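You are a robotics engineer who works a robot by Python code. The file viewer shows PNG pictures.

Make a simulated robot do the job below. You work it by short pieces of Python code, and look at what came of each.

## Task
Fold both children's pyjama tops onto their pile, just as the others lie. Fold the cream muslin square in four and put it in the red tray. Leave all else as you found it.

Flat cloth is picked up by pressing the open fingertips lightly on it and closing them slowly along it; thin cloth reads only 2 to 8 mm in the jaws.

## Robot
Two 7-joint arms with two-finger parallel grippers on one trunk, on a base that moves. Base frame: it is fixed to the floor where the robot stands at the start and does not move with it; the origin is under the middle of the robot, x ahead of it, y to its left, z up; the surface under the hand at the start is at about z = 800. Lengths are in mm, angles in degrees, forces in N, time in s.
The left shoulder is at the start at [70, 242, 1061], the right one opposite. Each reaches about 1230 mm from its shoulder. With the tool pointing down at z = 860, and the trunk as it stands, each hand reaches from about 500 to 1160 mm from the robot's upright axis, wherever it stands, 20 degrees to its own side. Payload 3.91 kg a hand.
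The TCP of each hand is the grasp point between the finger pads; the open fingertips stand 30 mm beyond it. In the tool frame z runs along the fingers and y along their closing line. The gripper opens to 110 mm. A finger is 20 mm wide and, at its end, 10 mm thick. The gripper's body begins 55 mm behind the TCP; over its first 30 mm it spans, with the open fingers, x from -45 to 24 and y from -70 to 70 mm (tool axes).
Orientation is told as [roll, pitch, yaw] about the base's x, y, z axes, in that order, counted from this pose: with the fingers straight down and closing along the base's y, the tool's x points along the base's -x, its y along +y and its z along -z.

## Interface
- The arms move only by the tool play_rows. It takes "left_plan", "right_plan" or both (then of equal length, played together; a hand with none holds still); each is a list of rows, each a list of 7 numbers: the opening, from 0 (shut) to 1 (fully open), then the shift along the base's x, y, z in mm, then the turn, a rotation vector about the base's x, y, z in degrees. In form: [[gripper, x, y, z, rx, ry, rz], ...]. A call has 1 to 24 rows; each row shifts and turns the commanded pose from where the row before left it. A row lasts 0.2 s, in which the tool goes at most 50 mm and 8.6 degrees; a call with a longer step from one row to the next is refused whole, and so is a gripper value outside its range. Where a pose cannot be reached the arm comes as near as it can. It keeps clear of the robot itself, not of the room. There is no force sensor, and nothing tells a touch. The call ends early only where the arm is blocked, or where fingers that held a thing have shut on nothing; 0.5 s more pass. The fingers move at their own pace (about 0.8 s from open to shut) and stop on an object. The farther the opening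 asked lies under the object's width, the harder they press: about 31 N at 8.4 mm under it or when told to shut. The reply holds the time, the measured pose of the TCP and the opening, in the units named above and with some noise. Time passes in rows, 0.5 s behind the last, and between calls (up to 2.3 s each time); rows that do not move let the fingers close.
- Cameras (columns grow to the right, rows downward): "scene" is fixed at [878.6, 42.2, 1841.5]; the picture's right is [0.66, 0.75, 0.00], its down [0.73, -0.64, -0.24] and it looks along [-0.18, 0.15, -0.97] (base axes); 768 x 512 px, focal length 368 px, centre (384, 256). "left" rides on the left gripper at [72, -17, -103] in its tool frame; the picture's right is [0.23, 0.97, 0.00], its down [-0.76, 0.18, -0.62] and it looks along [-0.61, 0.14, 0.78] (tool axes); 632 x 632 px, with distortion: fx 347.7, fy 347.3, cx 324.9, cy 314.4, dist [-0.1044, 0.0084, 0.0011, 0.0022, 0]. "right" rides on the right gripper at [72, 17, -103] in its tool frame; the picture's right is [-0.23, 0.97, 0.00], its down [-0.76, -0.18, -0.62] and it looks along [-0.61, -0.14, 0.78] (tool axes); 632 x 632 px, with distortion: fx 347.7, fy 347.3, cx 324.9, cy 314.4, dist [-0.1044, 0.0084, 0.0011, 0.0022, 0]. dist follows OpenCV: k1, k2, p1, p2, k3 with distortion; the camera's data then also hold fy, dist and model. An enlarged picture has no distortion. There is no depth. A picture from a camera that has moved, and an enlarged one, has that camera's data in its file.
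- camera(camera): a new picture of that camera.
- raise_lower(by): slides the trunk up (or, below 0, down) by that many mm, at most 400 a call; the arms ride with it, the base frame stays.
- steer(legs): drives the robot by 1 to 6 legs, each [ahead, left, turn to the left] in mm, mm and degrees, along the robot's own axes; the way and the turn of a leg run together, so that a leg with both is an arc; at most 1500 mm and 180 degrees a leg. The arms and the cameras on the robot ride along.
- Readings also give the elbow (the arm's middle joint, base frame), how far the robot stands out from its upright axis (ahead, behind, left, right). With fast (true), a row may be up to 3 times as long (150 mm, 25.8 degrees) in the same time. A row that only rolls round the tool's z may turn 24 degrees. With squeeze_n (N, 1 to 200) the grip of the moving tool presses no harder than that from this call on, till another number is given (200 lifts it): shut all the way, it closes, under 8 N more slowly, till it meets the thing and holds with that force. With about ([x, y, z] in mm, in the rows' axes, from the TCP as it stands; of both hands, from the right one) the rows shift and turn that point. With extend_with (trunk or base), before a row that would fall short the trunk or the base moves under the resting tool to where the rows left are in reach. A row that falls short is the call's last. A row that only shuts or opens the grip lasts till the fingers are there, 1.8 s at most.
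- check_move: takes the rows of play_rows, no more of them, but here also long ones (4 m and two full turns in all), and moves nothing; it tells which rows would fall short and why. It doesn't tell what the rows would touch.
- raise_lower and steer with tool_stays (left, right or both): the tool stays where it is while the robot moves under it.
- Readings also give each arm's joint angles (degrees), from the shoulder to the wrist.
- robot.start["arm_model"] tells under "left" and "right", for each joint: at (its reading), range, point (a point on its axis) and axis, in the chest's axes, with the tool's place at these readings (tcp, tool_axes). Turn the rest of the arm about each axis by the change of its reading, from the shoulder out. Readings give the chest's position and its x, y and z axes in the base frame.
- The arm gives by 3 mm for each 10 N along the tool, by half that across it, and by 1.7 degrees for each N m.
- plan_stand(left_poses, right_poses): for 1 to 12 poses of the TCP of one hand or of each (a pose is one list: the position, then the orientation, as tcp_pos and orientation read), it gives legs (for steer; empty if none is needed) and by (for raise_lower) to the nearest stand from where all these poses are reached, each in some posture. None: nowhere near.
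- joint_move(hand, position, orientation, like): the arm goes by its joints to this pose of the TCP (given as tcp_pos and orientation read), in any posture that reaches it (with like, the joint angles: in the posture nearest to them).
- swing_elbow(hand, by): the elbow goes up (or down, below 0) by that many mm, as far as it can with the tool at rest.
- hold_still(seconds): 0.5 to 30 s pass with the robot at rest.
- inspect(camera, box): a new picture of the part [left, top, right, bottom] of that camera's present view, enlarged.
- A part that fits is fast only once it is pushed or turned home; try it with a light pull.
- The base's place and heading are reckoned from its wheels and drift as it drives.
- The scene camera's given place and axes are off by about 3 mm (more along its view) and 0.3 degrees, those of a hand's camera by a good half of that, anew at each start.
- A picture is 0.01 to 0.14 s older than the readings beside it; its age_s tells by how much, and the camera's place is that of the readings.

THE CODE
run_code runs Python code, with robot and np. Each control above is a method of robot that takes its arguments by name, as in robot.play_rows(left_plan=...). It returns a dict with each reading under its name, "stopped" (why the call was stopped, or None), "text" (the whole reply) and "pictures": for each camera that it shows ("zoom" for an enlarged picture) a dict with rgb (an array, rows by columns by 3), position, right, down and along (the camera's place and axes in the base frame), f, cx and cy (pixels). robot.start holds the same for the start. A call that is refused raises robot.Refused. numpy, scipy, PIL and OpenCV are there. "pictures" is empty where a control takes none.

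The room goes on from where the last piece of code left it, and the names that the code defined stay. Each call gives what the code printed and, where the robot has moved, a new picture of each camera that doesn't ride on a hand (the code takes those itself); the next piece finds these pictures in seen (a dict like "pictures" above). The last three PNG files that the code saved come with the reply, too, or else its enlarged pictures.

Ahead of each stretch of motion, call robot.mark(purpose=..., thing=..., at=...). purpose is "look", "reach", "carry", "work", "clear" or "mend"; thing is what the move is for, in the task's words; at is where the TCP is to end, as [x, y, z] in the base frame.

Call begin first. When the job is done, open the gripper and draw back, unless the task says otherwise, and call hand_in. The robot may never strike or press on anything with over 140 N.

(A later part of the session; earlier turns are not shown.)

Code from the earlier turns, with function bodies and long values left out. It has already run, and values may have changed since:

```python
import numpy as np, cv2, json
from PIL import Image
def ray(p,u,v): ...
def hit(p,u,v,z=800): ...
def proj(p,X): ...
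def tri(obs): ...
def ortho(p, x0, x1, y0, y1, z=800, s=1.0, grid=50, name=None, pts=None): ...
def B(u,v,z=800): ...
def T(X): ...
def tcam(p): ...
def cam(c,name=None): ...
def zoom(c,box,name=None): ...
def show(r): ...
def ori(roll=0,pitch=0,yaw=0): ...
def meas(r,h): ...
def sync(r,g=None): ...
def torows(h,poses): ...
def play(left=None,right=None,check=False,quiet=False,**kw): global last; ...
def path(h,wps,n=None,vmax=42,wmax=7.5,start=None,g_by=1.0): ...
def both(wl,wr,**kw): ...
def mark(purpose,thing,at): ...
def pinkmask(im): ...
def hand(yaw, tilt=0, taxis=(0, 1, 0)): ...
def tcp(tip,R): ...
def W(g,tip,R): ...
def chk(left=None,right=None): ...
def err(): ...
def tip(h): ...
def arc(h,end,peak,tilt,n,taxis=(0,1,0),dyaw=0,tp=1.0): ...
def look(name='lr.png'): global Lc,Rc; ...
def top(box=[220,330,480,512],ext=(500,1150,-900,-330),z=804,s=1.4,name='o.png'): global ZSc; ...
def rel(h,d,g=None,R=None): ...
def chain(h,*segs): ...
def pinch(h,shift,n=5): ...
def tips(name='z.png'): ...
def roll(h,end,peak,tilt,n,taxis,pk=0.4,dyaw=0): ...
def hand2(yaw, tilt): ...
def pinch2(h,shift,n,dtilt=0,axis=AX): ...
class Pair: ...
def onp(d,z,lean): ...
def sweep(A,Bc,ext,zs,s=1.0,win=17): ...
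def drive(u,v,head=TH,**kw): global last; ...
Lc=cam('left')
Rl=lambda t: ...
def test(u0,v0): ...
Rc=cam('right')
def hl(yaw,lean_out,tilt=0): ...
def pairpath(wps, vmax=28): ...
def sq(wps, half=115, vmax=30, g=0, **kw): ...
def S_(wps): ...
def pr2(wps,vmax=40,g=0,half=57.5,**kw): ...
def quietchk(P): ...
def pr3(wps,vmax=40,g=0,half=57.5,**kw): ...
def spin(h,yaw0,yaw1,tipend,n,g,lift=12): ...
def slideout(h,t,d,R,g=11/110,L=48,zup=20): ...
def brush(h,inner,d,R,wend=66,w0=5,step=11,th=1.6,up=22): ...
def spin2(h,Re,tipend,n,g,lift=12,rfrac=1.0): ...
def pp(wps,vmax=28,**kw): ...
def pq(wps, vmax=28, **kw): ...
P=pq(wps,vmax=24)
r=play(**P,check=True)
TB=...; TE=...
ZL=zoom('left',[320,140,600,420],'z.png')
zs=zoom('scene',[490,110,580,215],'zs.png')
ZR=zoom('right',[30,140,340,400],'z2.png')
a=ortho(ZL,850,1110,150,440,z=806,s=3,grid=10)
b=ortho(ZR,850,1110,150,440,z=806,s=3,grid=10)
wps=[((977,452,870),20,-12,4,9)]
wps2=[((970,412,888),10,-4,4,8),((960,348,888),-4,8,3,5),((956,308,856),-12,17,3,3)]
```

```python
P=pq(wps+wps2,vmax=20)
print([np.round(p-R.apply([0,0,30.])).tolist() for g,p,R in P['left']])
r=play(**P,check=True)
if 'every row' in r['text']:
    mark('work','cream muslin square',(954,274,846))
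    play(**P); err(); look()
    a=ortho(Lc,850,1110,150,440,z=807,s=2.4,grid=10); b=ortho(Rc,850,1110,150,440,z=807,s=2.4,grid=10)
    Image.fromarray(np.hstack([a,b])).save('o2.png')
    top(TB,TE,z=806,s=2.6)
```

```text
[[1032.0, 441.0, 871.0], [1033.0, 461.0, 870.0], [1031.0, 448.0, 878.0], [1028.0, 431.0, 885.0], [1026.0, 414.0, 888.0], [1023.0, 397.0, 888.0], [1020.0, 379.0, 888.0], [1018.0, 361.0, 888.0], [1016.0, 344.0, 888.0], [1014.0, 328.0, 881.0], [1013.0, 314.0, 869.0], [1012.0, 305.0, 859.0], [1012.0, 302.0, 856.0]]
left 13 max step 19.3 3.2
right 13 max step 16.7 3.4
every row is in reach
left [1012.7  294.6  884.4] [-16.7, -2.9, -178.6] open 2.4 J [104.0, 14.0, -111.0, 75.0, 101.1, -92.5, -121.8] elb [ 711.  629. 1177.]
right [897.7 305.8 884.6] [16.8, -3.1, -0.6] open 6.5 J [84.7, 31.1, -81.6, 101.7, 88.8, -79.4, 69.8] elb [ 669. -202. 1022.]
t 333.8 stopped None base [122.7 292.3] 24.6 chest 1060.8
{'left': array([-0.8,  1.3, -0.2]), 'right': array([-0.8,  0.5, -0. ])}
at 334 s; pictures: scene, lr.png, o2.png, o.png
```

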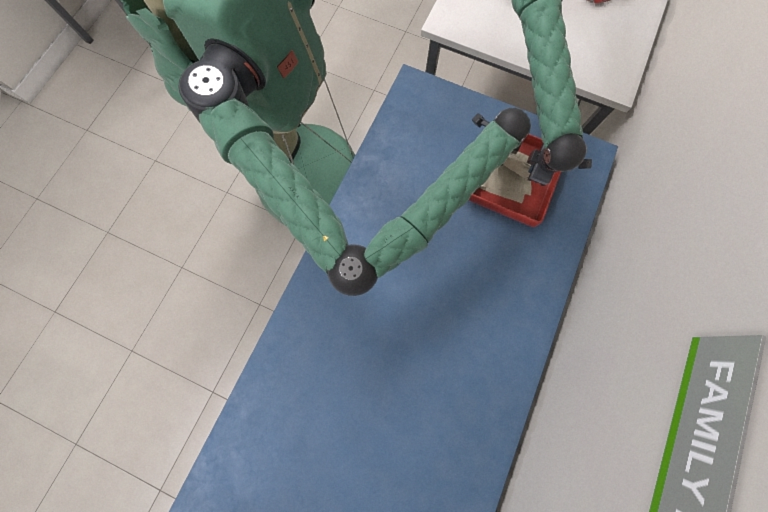

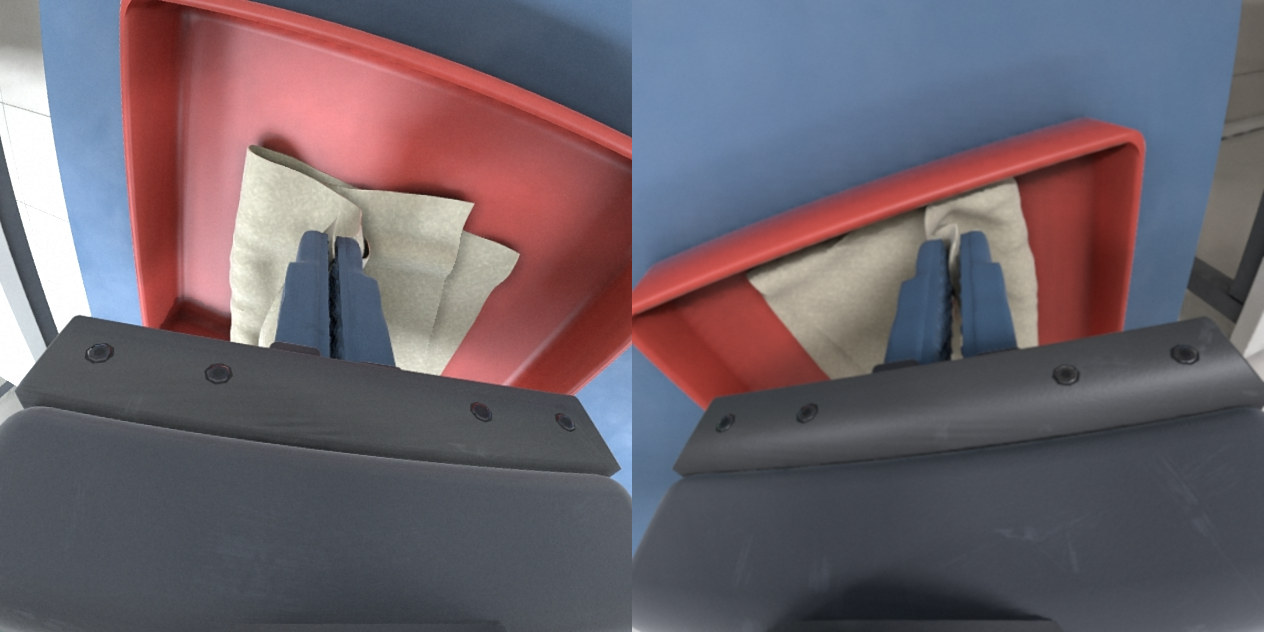

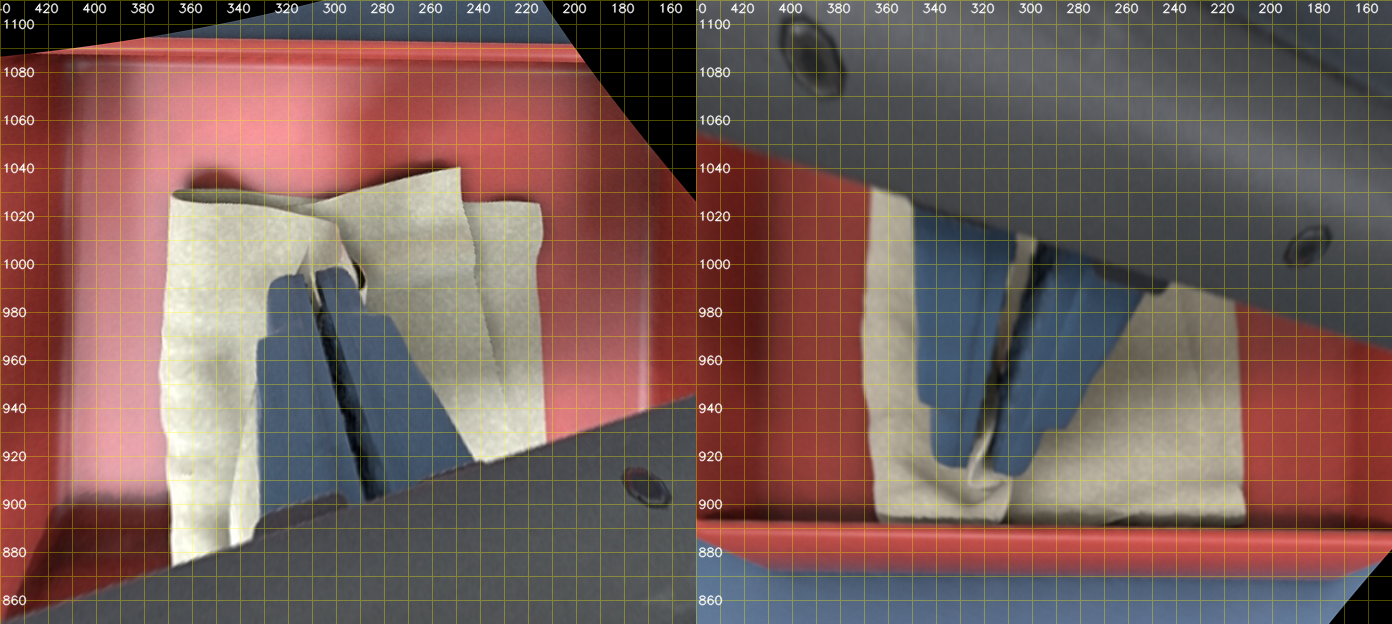

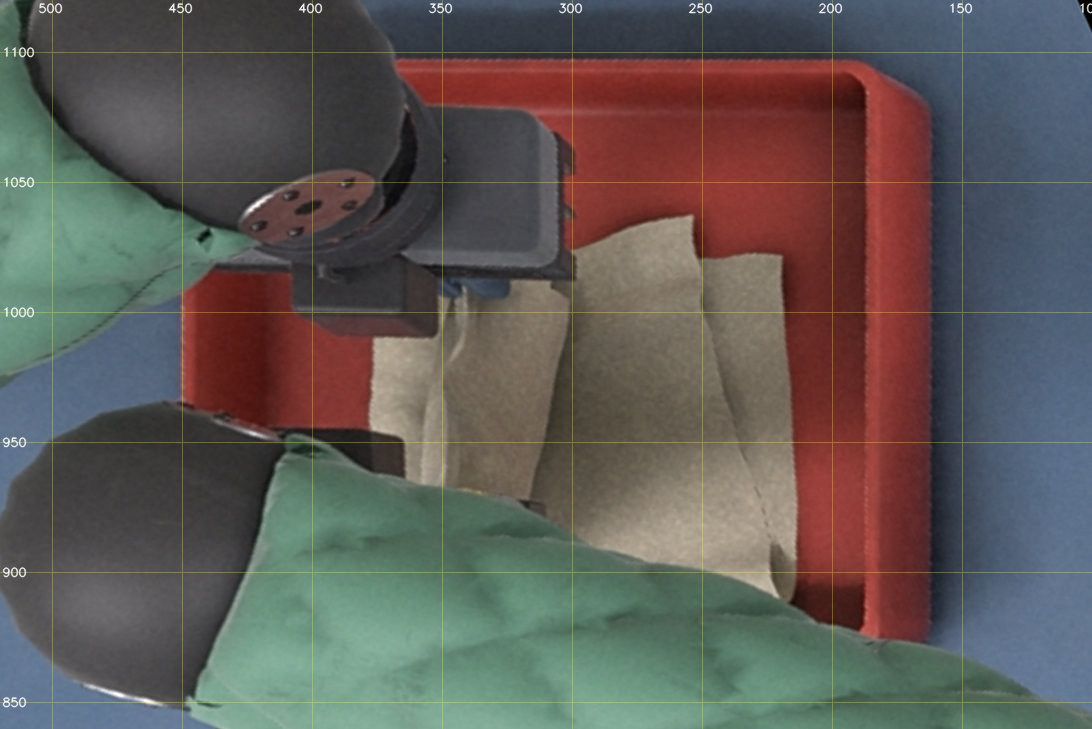

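```python
RL3=hl(-179.5,3,20); RR3=hl(0.5,-3,20)
tl=np.array([1013,266,817.]); tr=np.array([901,270,818.])
pl=path('left',[W(0,(1012.5,282,834),hl(-179.5,3,19)),W(0,tl,RL3)],n=5)
pr=path('right',[W(0,(900.5,289,835),hl(0.5,-3,19)),W(0,tr,RR3)],n=5)
r=play(left=pl,right=pr,check=True)
if 'every row' in r['text']:
    play(left=pl,right=pr); err(); look()
    a=zoom('left',[180,100,500,420]); b=zoom('right',[150,100,470,420])
    Image.fromarray(np.hstack([a['rgb'],b['rgb']])).save('z.png')
    a=ortho(Lc,850,1110,150,440,z=808,s=2.4,grid=10); b=ortho(Rc,850,1110,150,440,z=808,s=2.4,grid=10)
    Image.fromarray(np.hstack([a,b])).save('o2.png')
```

```text
left 5 max step 16.3 1.1
right 5 max step 17.9 1.1
every row is in reach
left [1014.   256.2  844.2] [-19.9, -2.6, -178.3] open 2.4 J [101.3, 9.2, -112.1, 71.2, 99.3, -93.0, -120.2] elb [ 723.  584. 1152.]
right [898.6 260.7 845.7] [20.1, -2.9, -0.6] open 6.5 J [81.3, 36.3, -81.6, 103.3, 88.8, -74.9, 65.7] elb [ 642. -243.  997.]
t 335.9 stopped None base [122.7 292.3] 24.6 chest 1060.0
{'left': array([-0.6,  0.5, -1. ]), 'right': array([-0.8,  0.9, -0.5])}
at 336 s; pictures: scene, lr.png, z.png, o2.png
```

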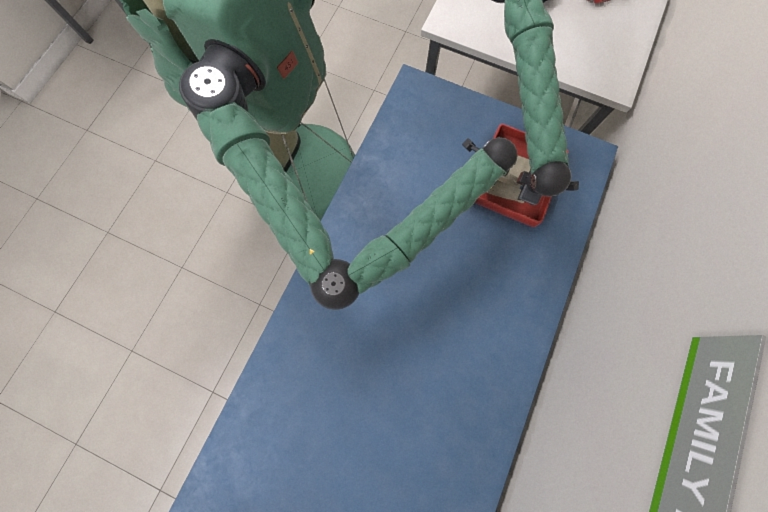

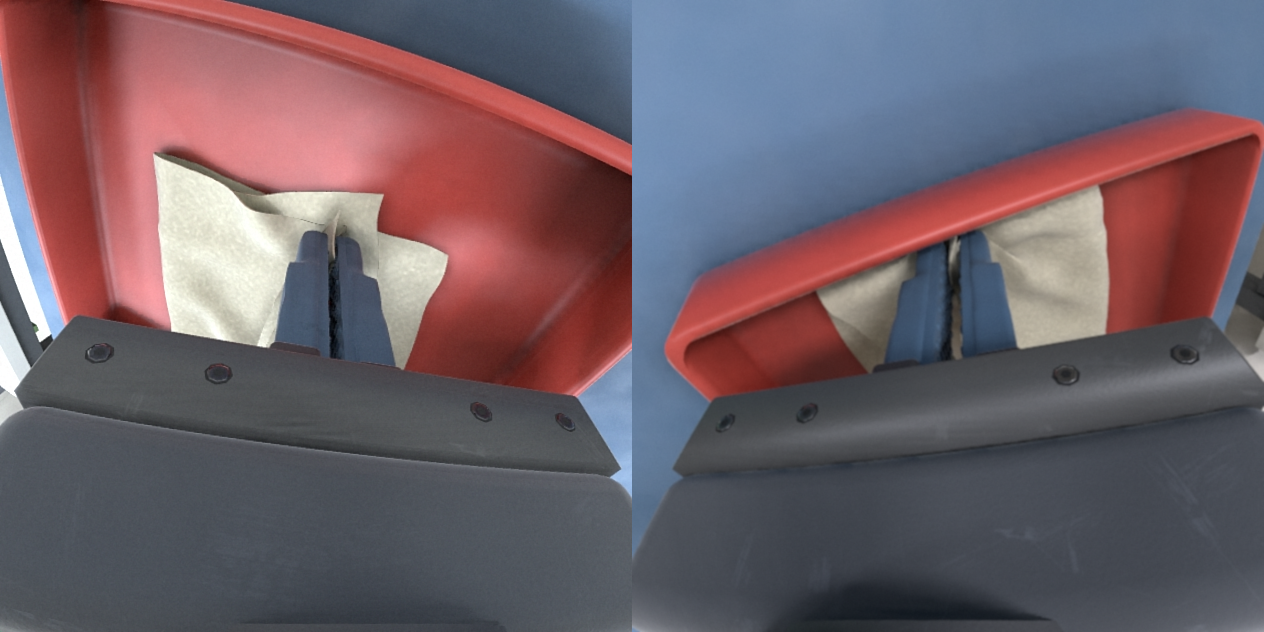

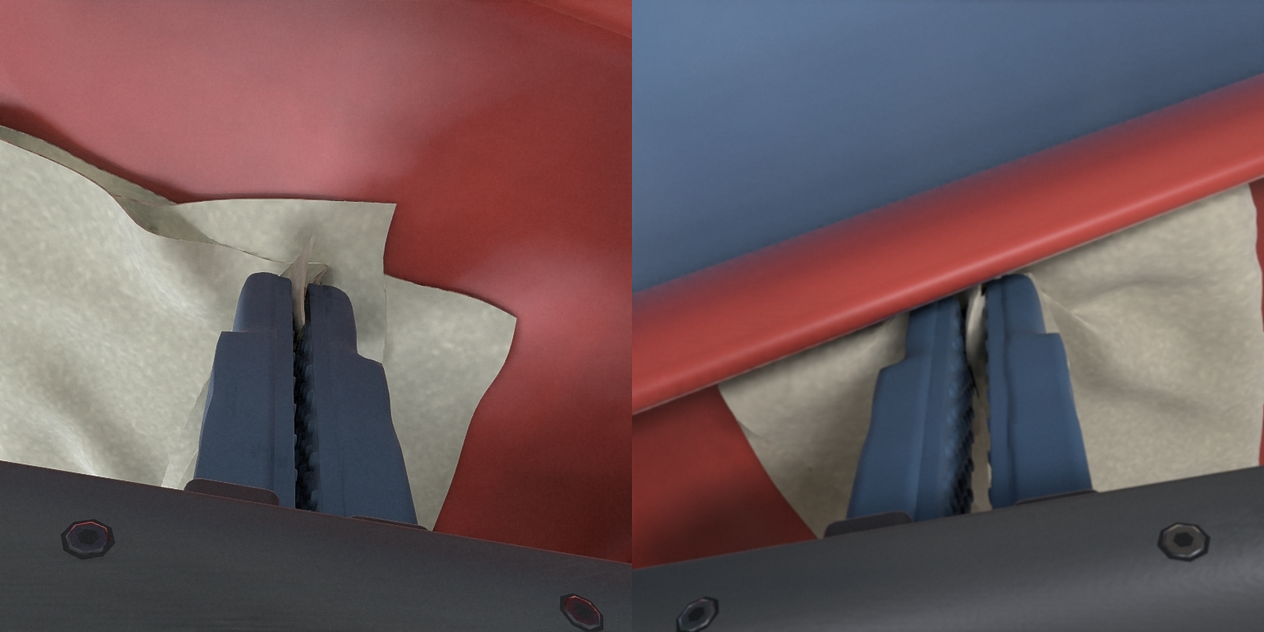

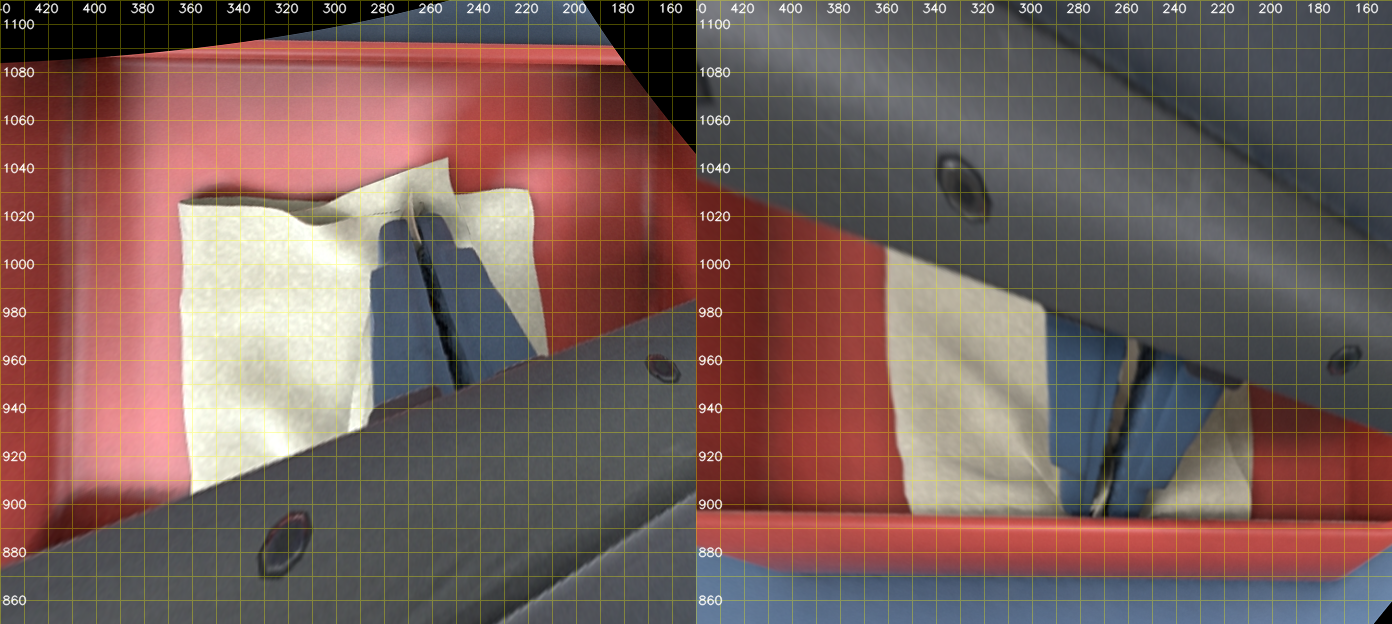

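```python
mark('clear','cream muslin square',(954,280,885))
def relseq(t,lean,yaw):
    R=lambda a: hl(yaw,lean,a)
    return [W(12/110,t+[0,-3,1],R(20)),W(20/110,t+[0,-8,1.5],R(20)),W(20/110,t+[0,-16,1.5],R(18)),W(20/110,t+[0,-26,2],R(15)),W(20/110,t+[0,-32,6],R(12)),W(20/110,t+[0,-30,20],R(8)),W(20/110,t+[0,-12,36],R(4)),W(14/110,t+[0,12,42],R(0)),W(8/110,t+[0,26,42],R(-1.6))]
pl=relseq(tl,3,-179.5); pr=relseq(tr,-3,0.5)
r=play(left=pl,right=pr,check=True)
if 'every row' in r['text']:
    play(left=pl,right=pr); err(); look()
    a=zoom('left',[180,60,520,400]); b=zoom('right',[130,60,470,400])
    Image.fromarray(np.hstack([a['rgb'],b['rgb']])).save('z.png')
    a=ortho(Lc,850,1110,150,440,z=810,s=2.4,grid=10); b=ortho(Rc,850,1110,150,440,z=810,s=2.4,grid=10)
    Image.fromarray(np.hstack([a,b])).save('o2.png')
    top(TB,TE,z=808,s=2.6)
```

```text
left 9 max step 26.8 4.0
right 9 max step 26.8 4.0
every row is in reach
left [1013.9  294.4  888.3] [1.8, -2.9, -179.7] open 8.5 J [100.8, 20.8, -104.0, 78.5, 104.9, -82.1, -124.2] elb [ 702.  689. 1149.]
right [897.9 298.7 889.7] [-1.8, -2.9, 0.5] open 8.8 J [90.4, 26.3, -87.5, 98.9, 86.8, -93.2, 71.8] elb [ 690. -160. 1066.]
t 338.2 stopped None base [122.7 292.3] 24.5 chest 1060.2
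{'left': array([-0.7,  1.5, -0.6]), 'right': array([-1.5,  1.9, -0.2])}
at 338 s; pictures: scene, z.png, o2.png, o.png
```

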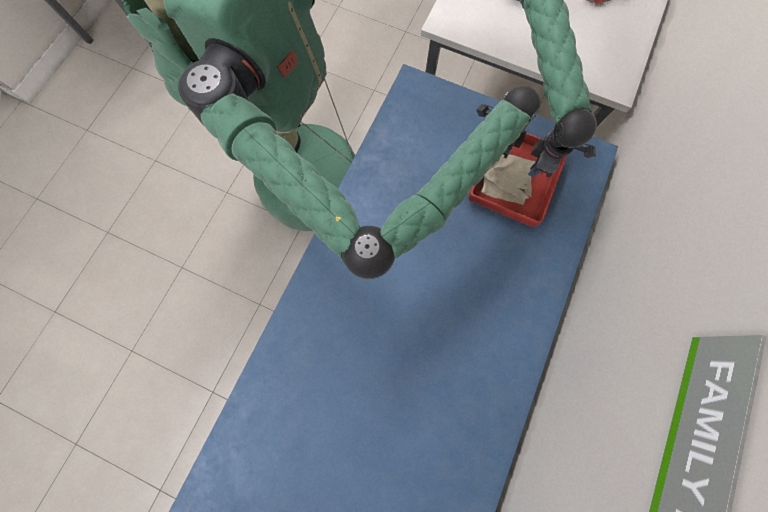

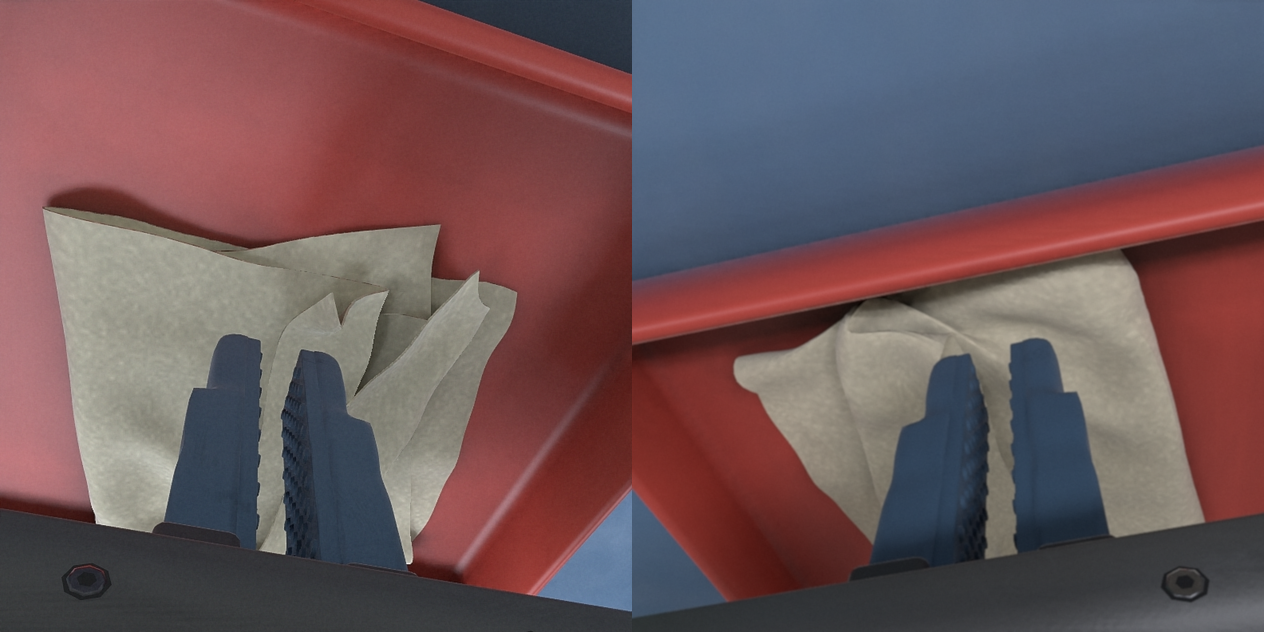

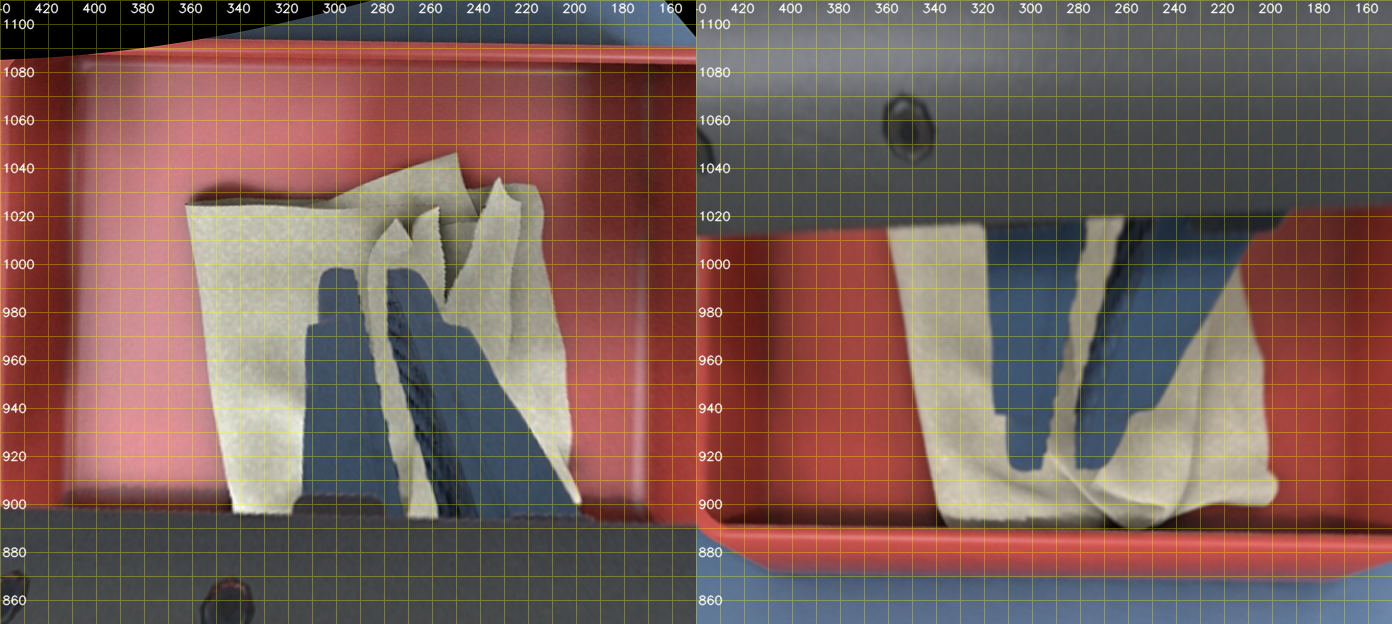

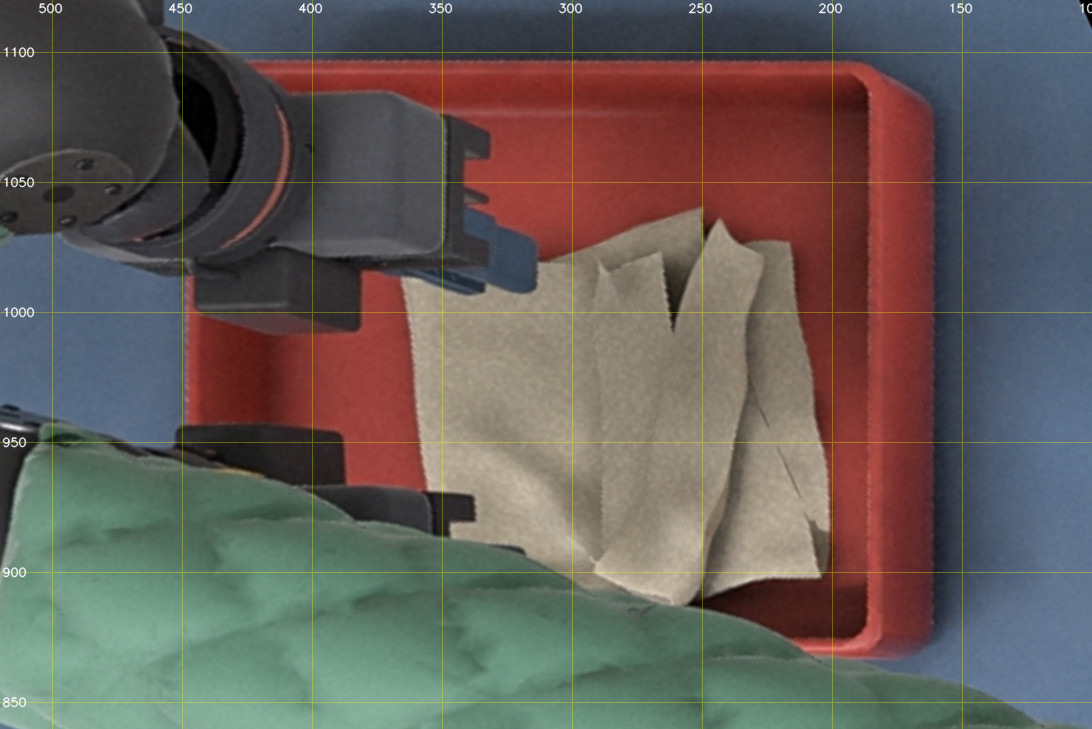

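```python
mark('work','cream muslin square',(957,258,838))
BL=hl(-179.5,3,-1.6); BR=hl(0.5,-3,-1.6); g0=5/110
il=np.array([1013,304,808.5]); ir=np.array([901,307,808.5])
pl=path('left',[W(g0,il+[0,-2.5,16],BL),W(g0,il+[0,-2.5,2],BL)],n=4)+[W(g0,il+[0,-2.5,0],BL)]
pr=path('right',[W(g0,ir+[0,-2.5,16],BR),W(g0,ir+[0,-2.5,2],BR)],n=4)+[W(g0,ir+[0,-2.5,0],BR)]
r=play(left=pl,right=pr,check=True)
if 'every row' in r['text']:
    play(left=pl,right=pr); err(); tips()
    a=cam('left'); b=cam('right')
    print(tri([(zoom('left',[180,60,520,400]),0,0),(a,180,60)]) if False else '')
```

```text
left 5 max step 21.4 0.0
right 5 max step 21.7 0.0
every row is in reach
left [1014.5  304.1  839.1] [1.6, -3.1, -179.6] open 5.4 J [97.5, 21.4, -104.6, 78.5, 102.3, -79.9, -124.5] elb [ 705.  696. 1121.]
right [898.4 307.  839.4] [-1.7, -2.9, 0.5] open 3.7 J [87.5, 25.5, -89.4, 98.3, 83.8, -90.3, 72.1] elb [ 692. -153. 1041.]
t 339.9 stopped None base [122.7 292.3] 24.6 chest 1062.2
{'left': array([-0.1,  1.8,  0.7]), 'right': array([-1. ,  1.6,  1. ])}
at 340 s; pictures: scene, z.png
```

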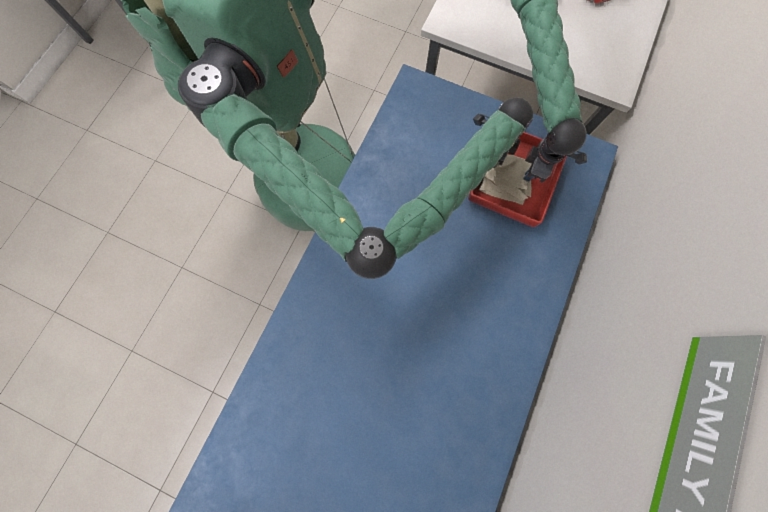

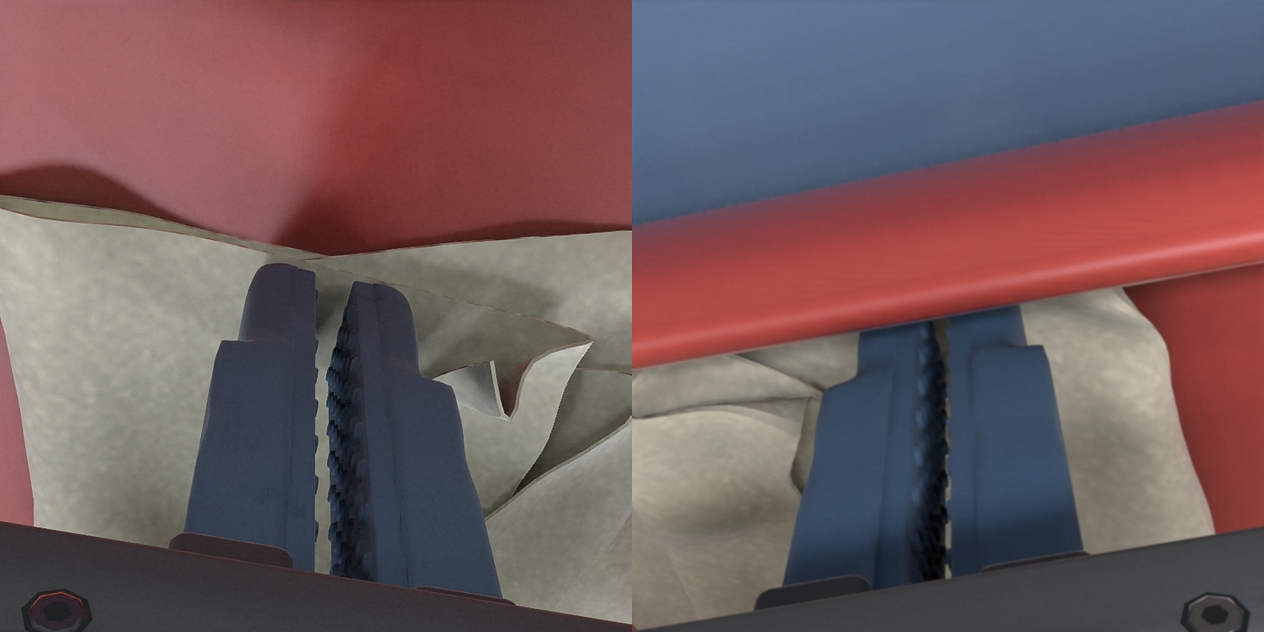

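```python
pl=brush('left',il+[0,0,0.1],(0,-1),BL,wend=92,step=11.5,up=20); pr=brush('right',ir+[0,0,0.3],(0,-1),BR,wend=96,step=11.5,up=20)
for P_,R_ in ((pl,BL),(pr,BR)):
    g,p,R=P_[-1]; P_+= [(g,p+[0,6,22],R),(g,p+[0,16,40],R)]
r=play(left=pl,right=pr,check=True)
if 'every row' in r['text']:
    play(left=pl,right=pr); err(); look()
    a=zoom('left',[140,60,520,400]); b=zoom('right',[110,60,490,400])
    Image.fromarray(np.hstack([a['rgb'],b['rgb']])).save('z.png')
    a=ortho(Lc,850,1110,150,440,z=810,s=2.4,grid=10); b=ortho(Rc,850,1110,150,440,z=810,s=2.4,grid=10)
    Image.fromarray(np.hstack([a,b])).save('o2.png')
    top(TB,TE,z=808,s=2.6)
```

```text
left 13 max step 22.8 0.0
right 13 max step 22.8 0.0
every row is in reach
left [1014.4  276.2  900.2] [1.5, -3.2, -179.6] open 92.5 J [101.0, 19.1, -103.1, 77.1, 105.2, -83.3, -123.7] elb [ 706.  674. 1152.]
right [898.8 277.1 899.8] [-1.8, -3.0, 0.5] open 95.9 J [91.1, 28.4, -87.3, 99.9, 87.5, -93.5, 70.7] elb [ 682. -177. 1072.]
t 343.0 stopped None base [122.7 292.3] 24.5 chest 1059.8
{'left': array([-0.1,  1.3,  0.4]), 'right': array([-0.6,  1.2, -0.3])}
at 343 s; pictures: scene, z.png, o2.png, o.png
```

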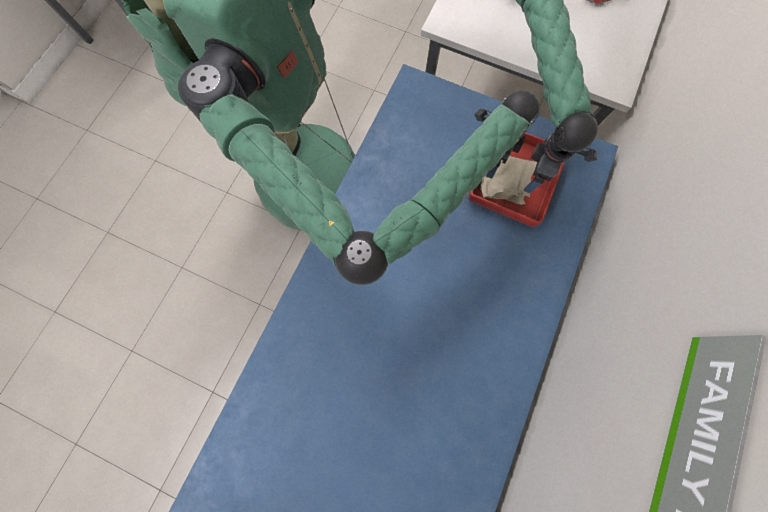

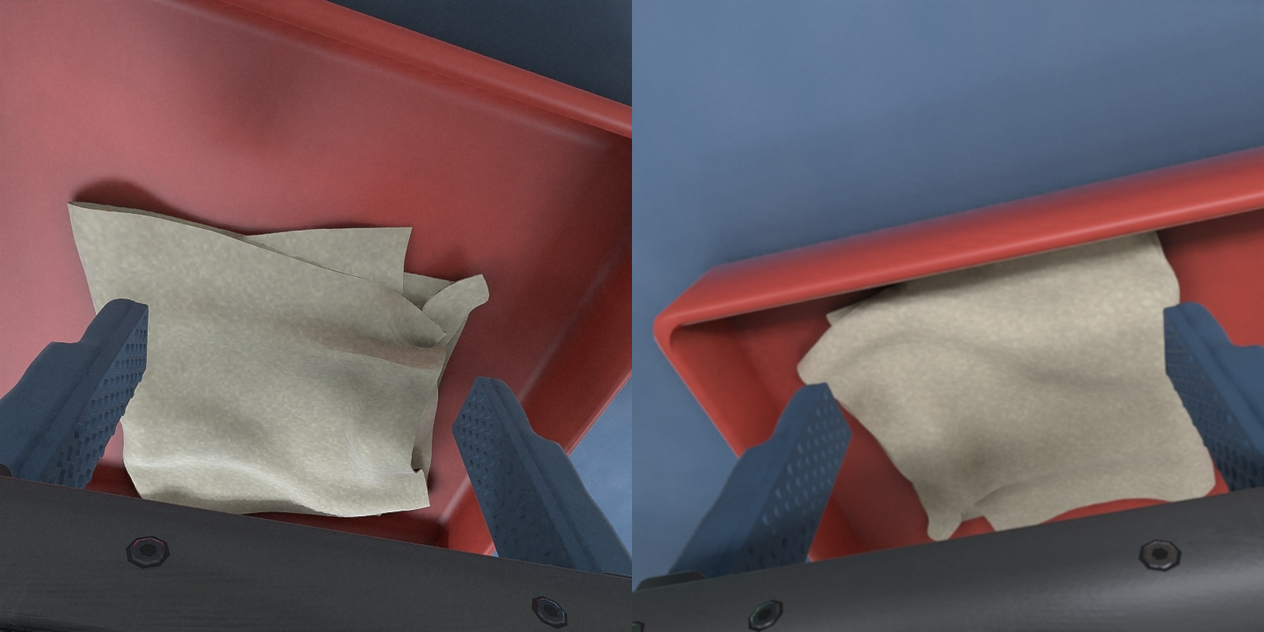

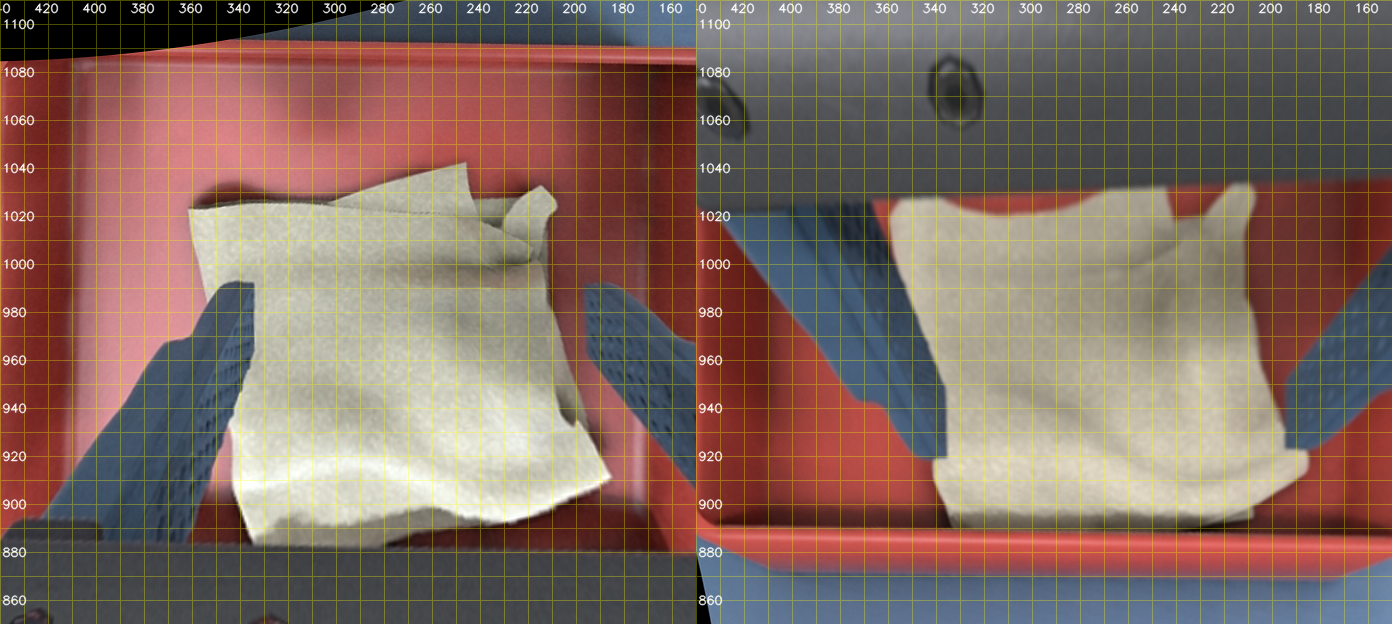

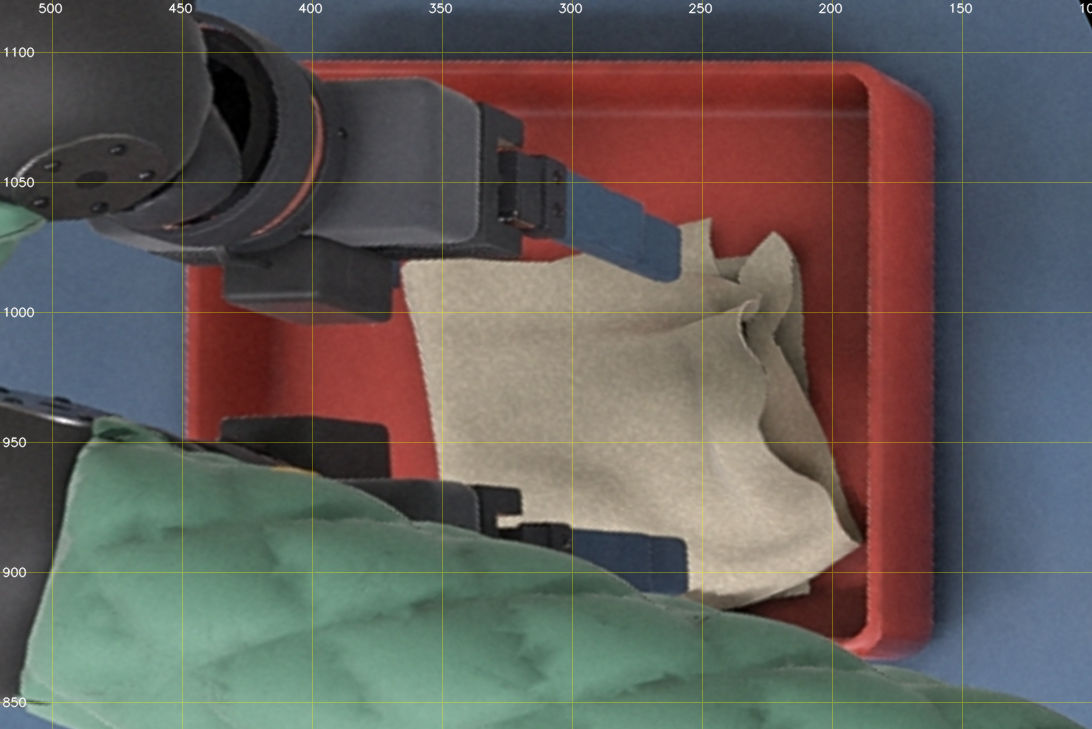

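```python
ZL=zoom('left',[330,170,460,300],'z.png')
zs=zoom('scene',[470,150,560,210],'zs.png')
ZR=zoom('right',[190,200,380,390],'z2.png')
```

```text
at 343 s; pictures: z.png, zs.png, z2.png
```

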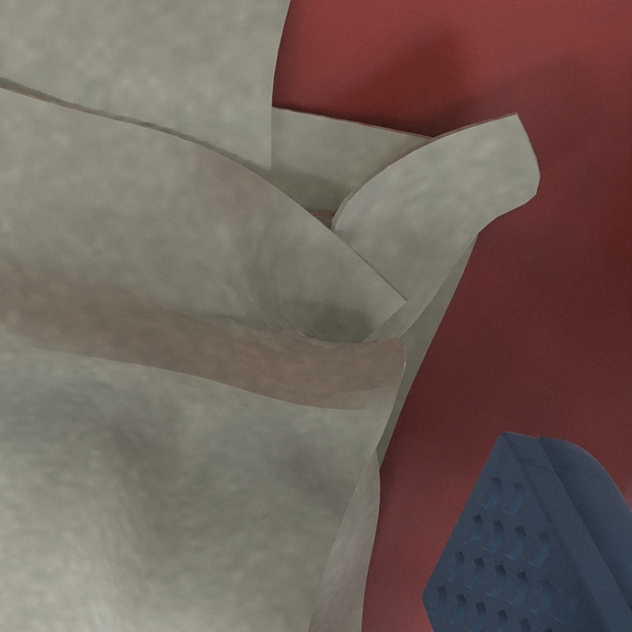

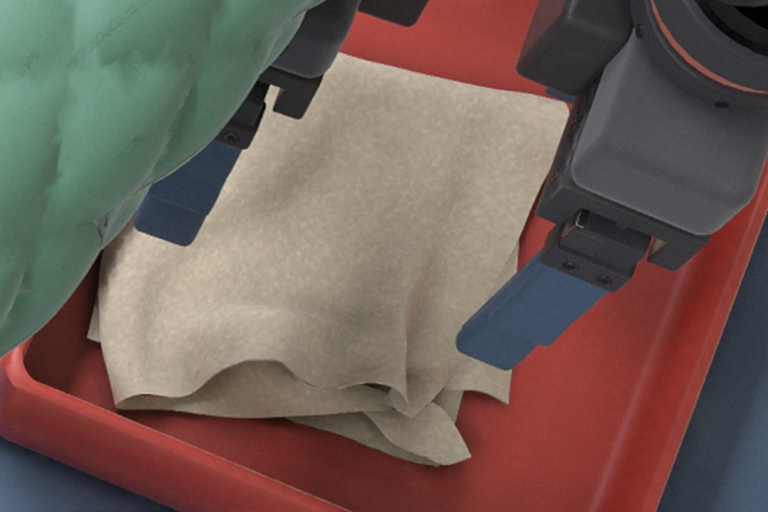

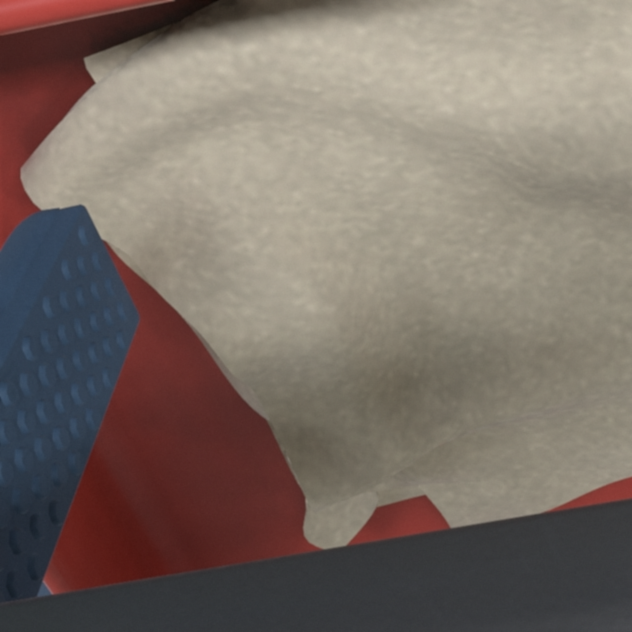

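```python
print('C3',tri([(ZL,517,115),(zs,470,457)]))
print('C4',tri([(ZL,406,300),(zs,411,416)]))
print('wave',tri([(ZL,405,345),(zs,398,388)]))
ZL2=zoom('left',[140,60,520,400]); 
print('C2',tri([(ZL2,411,228),(zs,509,404)]))
print('near upper',tri([(ZL2,428,506),(zs,118,408)]), 'near lower', tri([(ZL2,381,515),(zs,88,338)]))
print('centre',tri([(ZL2,68,204),(zs,566,103)]))
print('big wave',tri([(ZL2,414,440),(zs,262,360)]))
```

```text
C3 (array([1031.92950319,  217.24054747,  814.47037511]), [2.3, 2.3])
C4 (array([1007.75201793,  221.47595347,  816.88663835]), [2.7, 2.7])
wave (array([1001.79098643,  223.61975421,  823.4100946 ]), [6.2, 6.2])
C2 (array([1039.31314806,  246.02620077,  806.53575086]), [2.1, 2.1])
near upper (array([911.96762839, 186.54161791, 811.51477461]), [0.0, 0.0]) near lower (array([894.23434771, 207.5938708 , 807.62198516]), [1.5, 1.5])
centre (array([1019.40403164,  365.24878445,  804.51747565]), [2.2, 2.2])
big wave (array([954.17994091, 216.49839014, 819.15992908]), [4.9, 4.9])
at 343 s; pictures: 690_zoom.png
```

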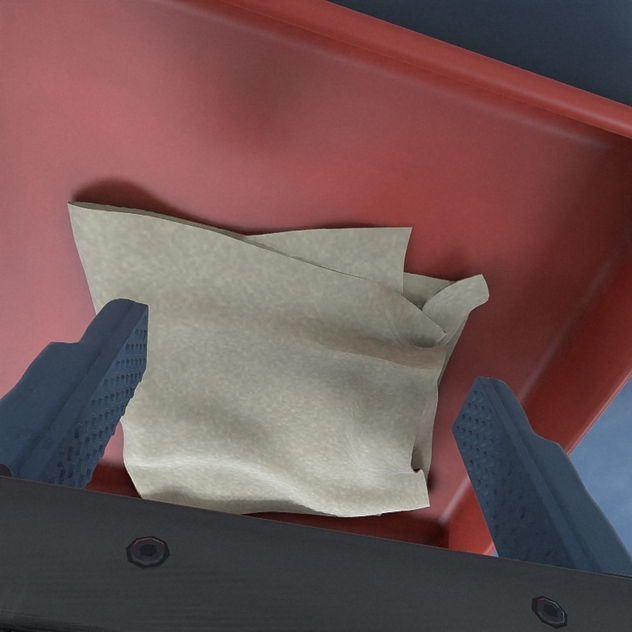

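```python
mark('work','cream muslin square',(1039,230,836))
L0=hl(-179.5,0,0); R0=hl(0.5,-3,0); gr=60/110
pl=path('left',[W(20/110,(1034,258,845),hl(-179.5,1,0)),W(0,(1039,253,820),L0),W(0,(1039.3,252,808.5),L0)],n=7)+[W(0,(1039.3,252,805.8),L0)]
pr=path('right',[W(gr,(903,286,835),R0),W(gr,(904,288,812),R0)],n=7)+[W(gr,(904,288,808.8),R0)]
r=play(left=pl,right=pr,check=True)
if 'every row' in r['text']:
    play(left=pl,right=pr); err()
    ZL=zoom('left',[200,120,480,400],'z.png')
    ortho(ZL,970,1090,180,320,z=807,s=5,grid=10,name='o2.png')
```

```text
left 8 max step 13.9 1.1
right 8 max step 11.2 0.7
every row is in reach
left [1039.1  253.4  837.2] [0.2, -0.1, -179.5] open 0.0 J [97.5, 15.3, -105.2, 72.6, 100.6, -79.3, -124.0] elb [ 719.  640. 1120.]
right [901.5 289.3 839.9] [0.0, -3.2, 0.5] open 59.5 J [87.4, 27.7, -89.0, 99.2, 84.1, -89.0, 70.9] elb [ 685. -172. 1039.]
t 344.9 stopped None base [122.7 292.3] 24.6 chest 1059.9
{'left': array([-0.2,  1.4,  1.4]), 'right': array([-0.9,  1.3,  1.1])}
at 345 s; pictures: scene, z.png, o2.png
```

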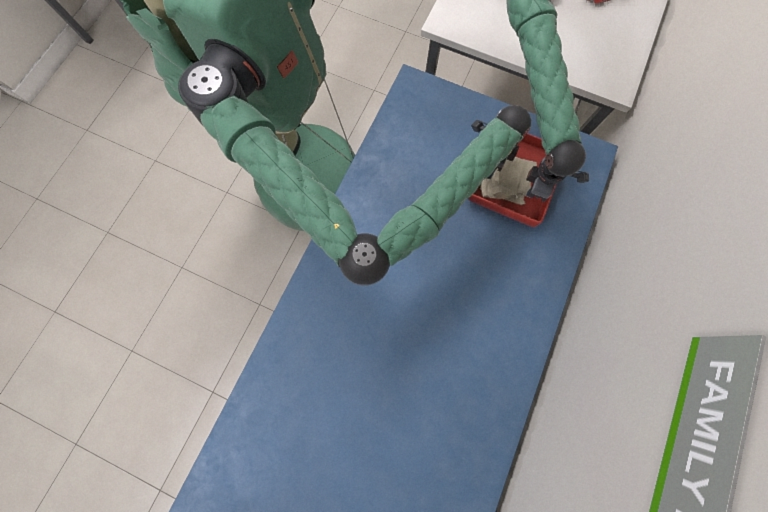

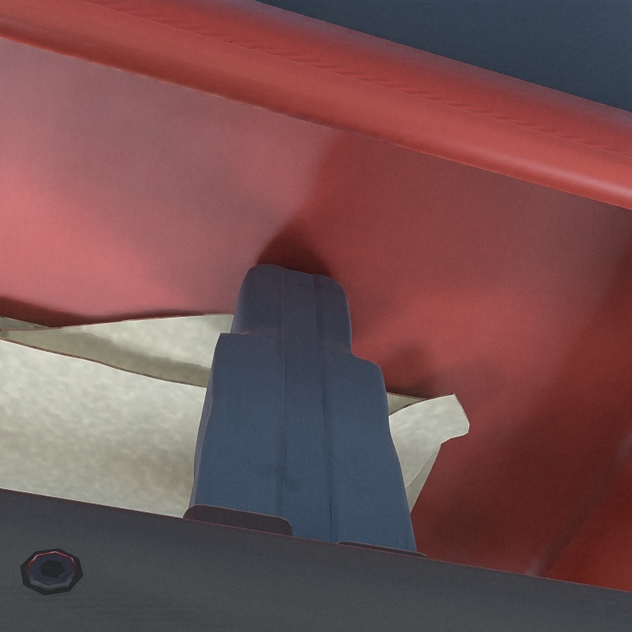

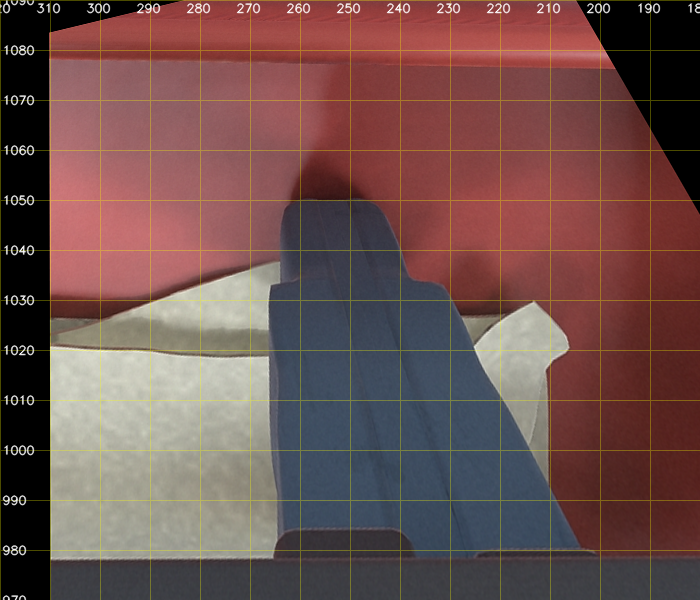

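```python
t=tip('left')+[0,0,0.4]
pl=[W(0,t+[0,-d,z],L0) for d,z in ((3,0),(9,0),(16,0),(22,0),(25,0),(25,5),(24,18),(18,36),(12,48))]
tr_=tip('right')
pr=[W(gr,tr_+[0,0,z],R0) for z in (0,0,0,0,0,3,16,36,50)]
play(left=pl,right=pr); err(); look()
a=zoom('left',[140,100,520,440],'z.png')
a=ortho(Lc,850,1110,150,440,z=809,s=2.4,grid=10); b=ortho(Rc,850,1110,150,440,z=809,s=2.4,grid=10)
Image.fromarray(np.hstack([a,b])).save('o2.png')
top(TB,TE,z=808,s=2.6)
```

```text
left [1039.3  241.8  884. ] [0.2, -0.1, -179.5] open 0.0 J [100.1, 14.4, -104.2, 72.0, 102.7, -81.6, -123.9] elb [ 717.  632. 1146.]
right [901.9 289.1 889.3] [-0.1, -3.2, 0.5] open 59.5 J [90.2, 27.6, -87.4, 99.2, 86.9, -91.5, 70.9] elb [ 685. -171. 1065.]
t 347.1 stopped None base [122.7 292.3] 24.6 chest 1061.0
{'left': array([-0. ,  1.8, -0.2]), 'right': array([-0.5,  1.1,  0.5])}
at 347 s; pictures: scene, z.png, o2.png, o.png
```

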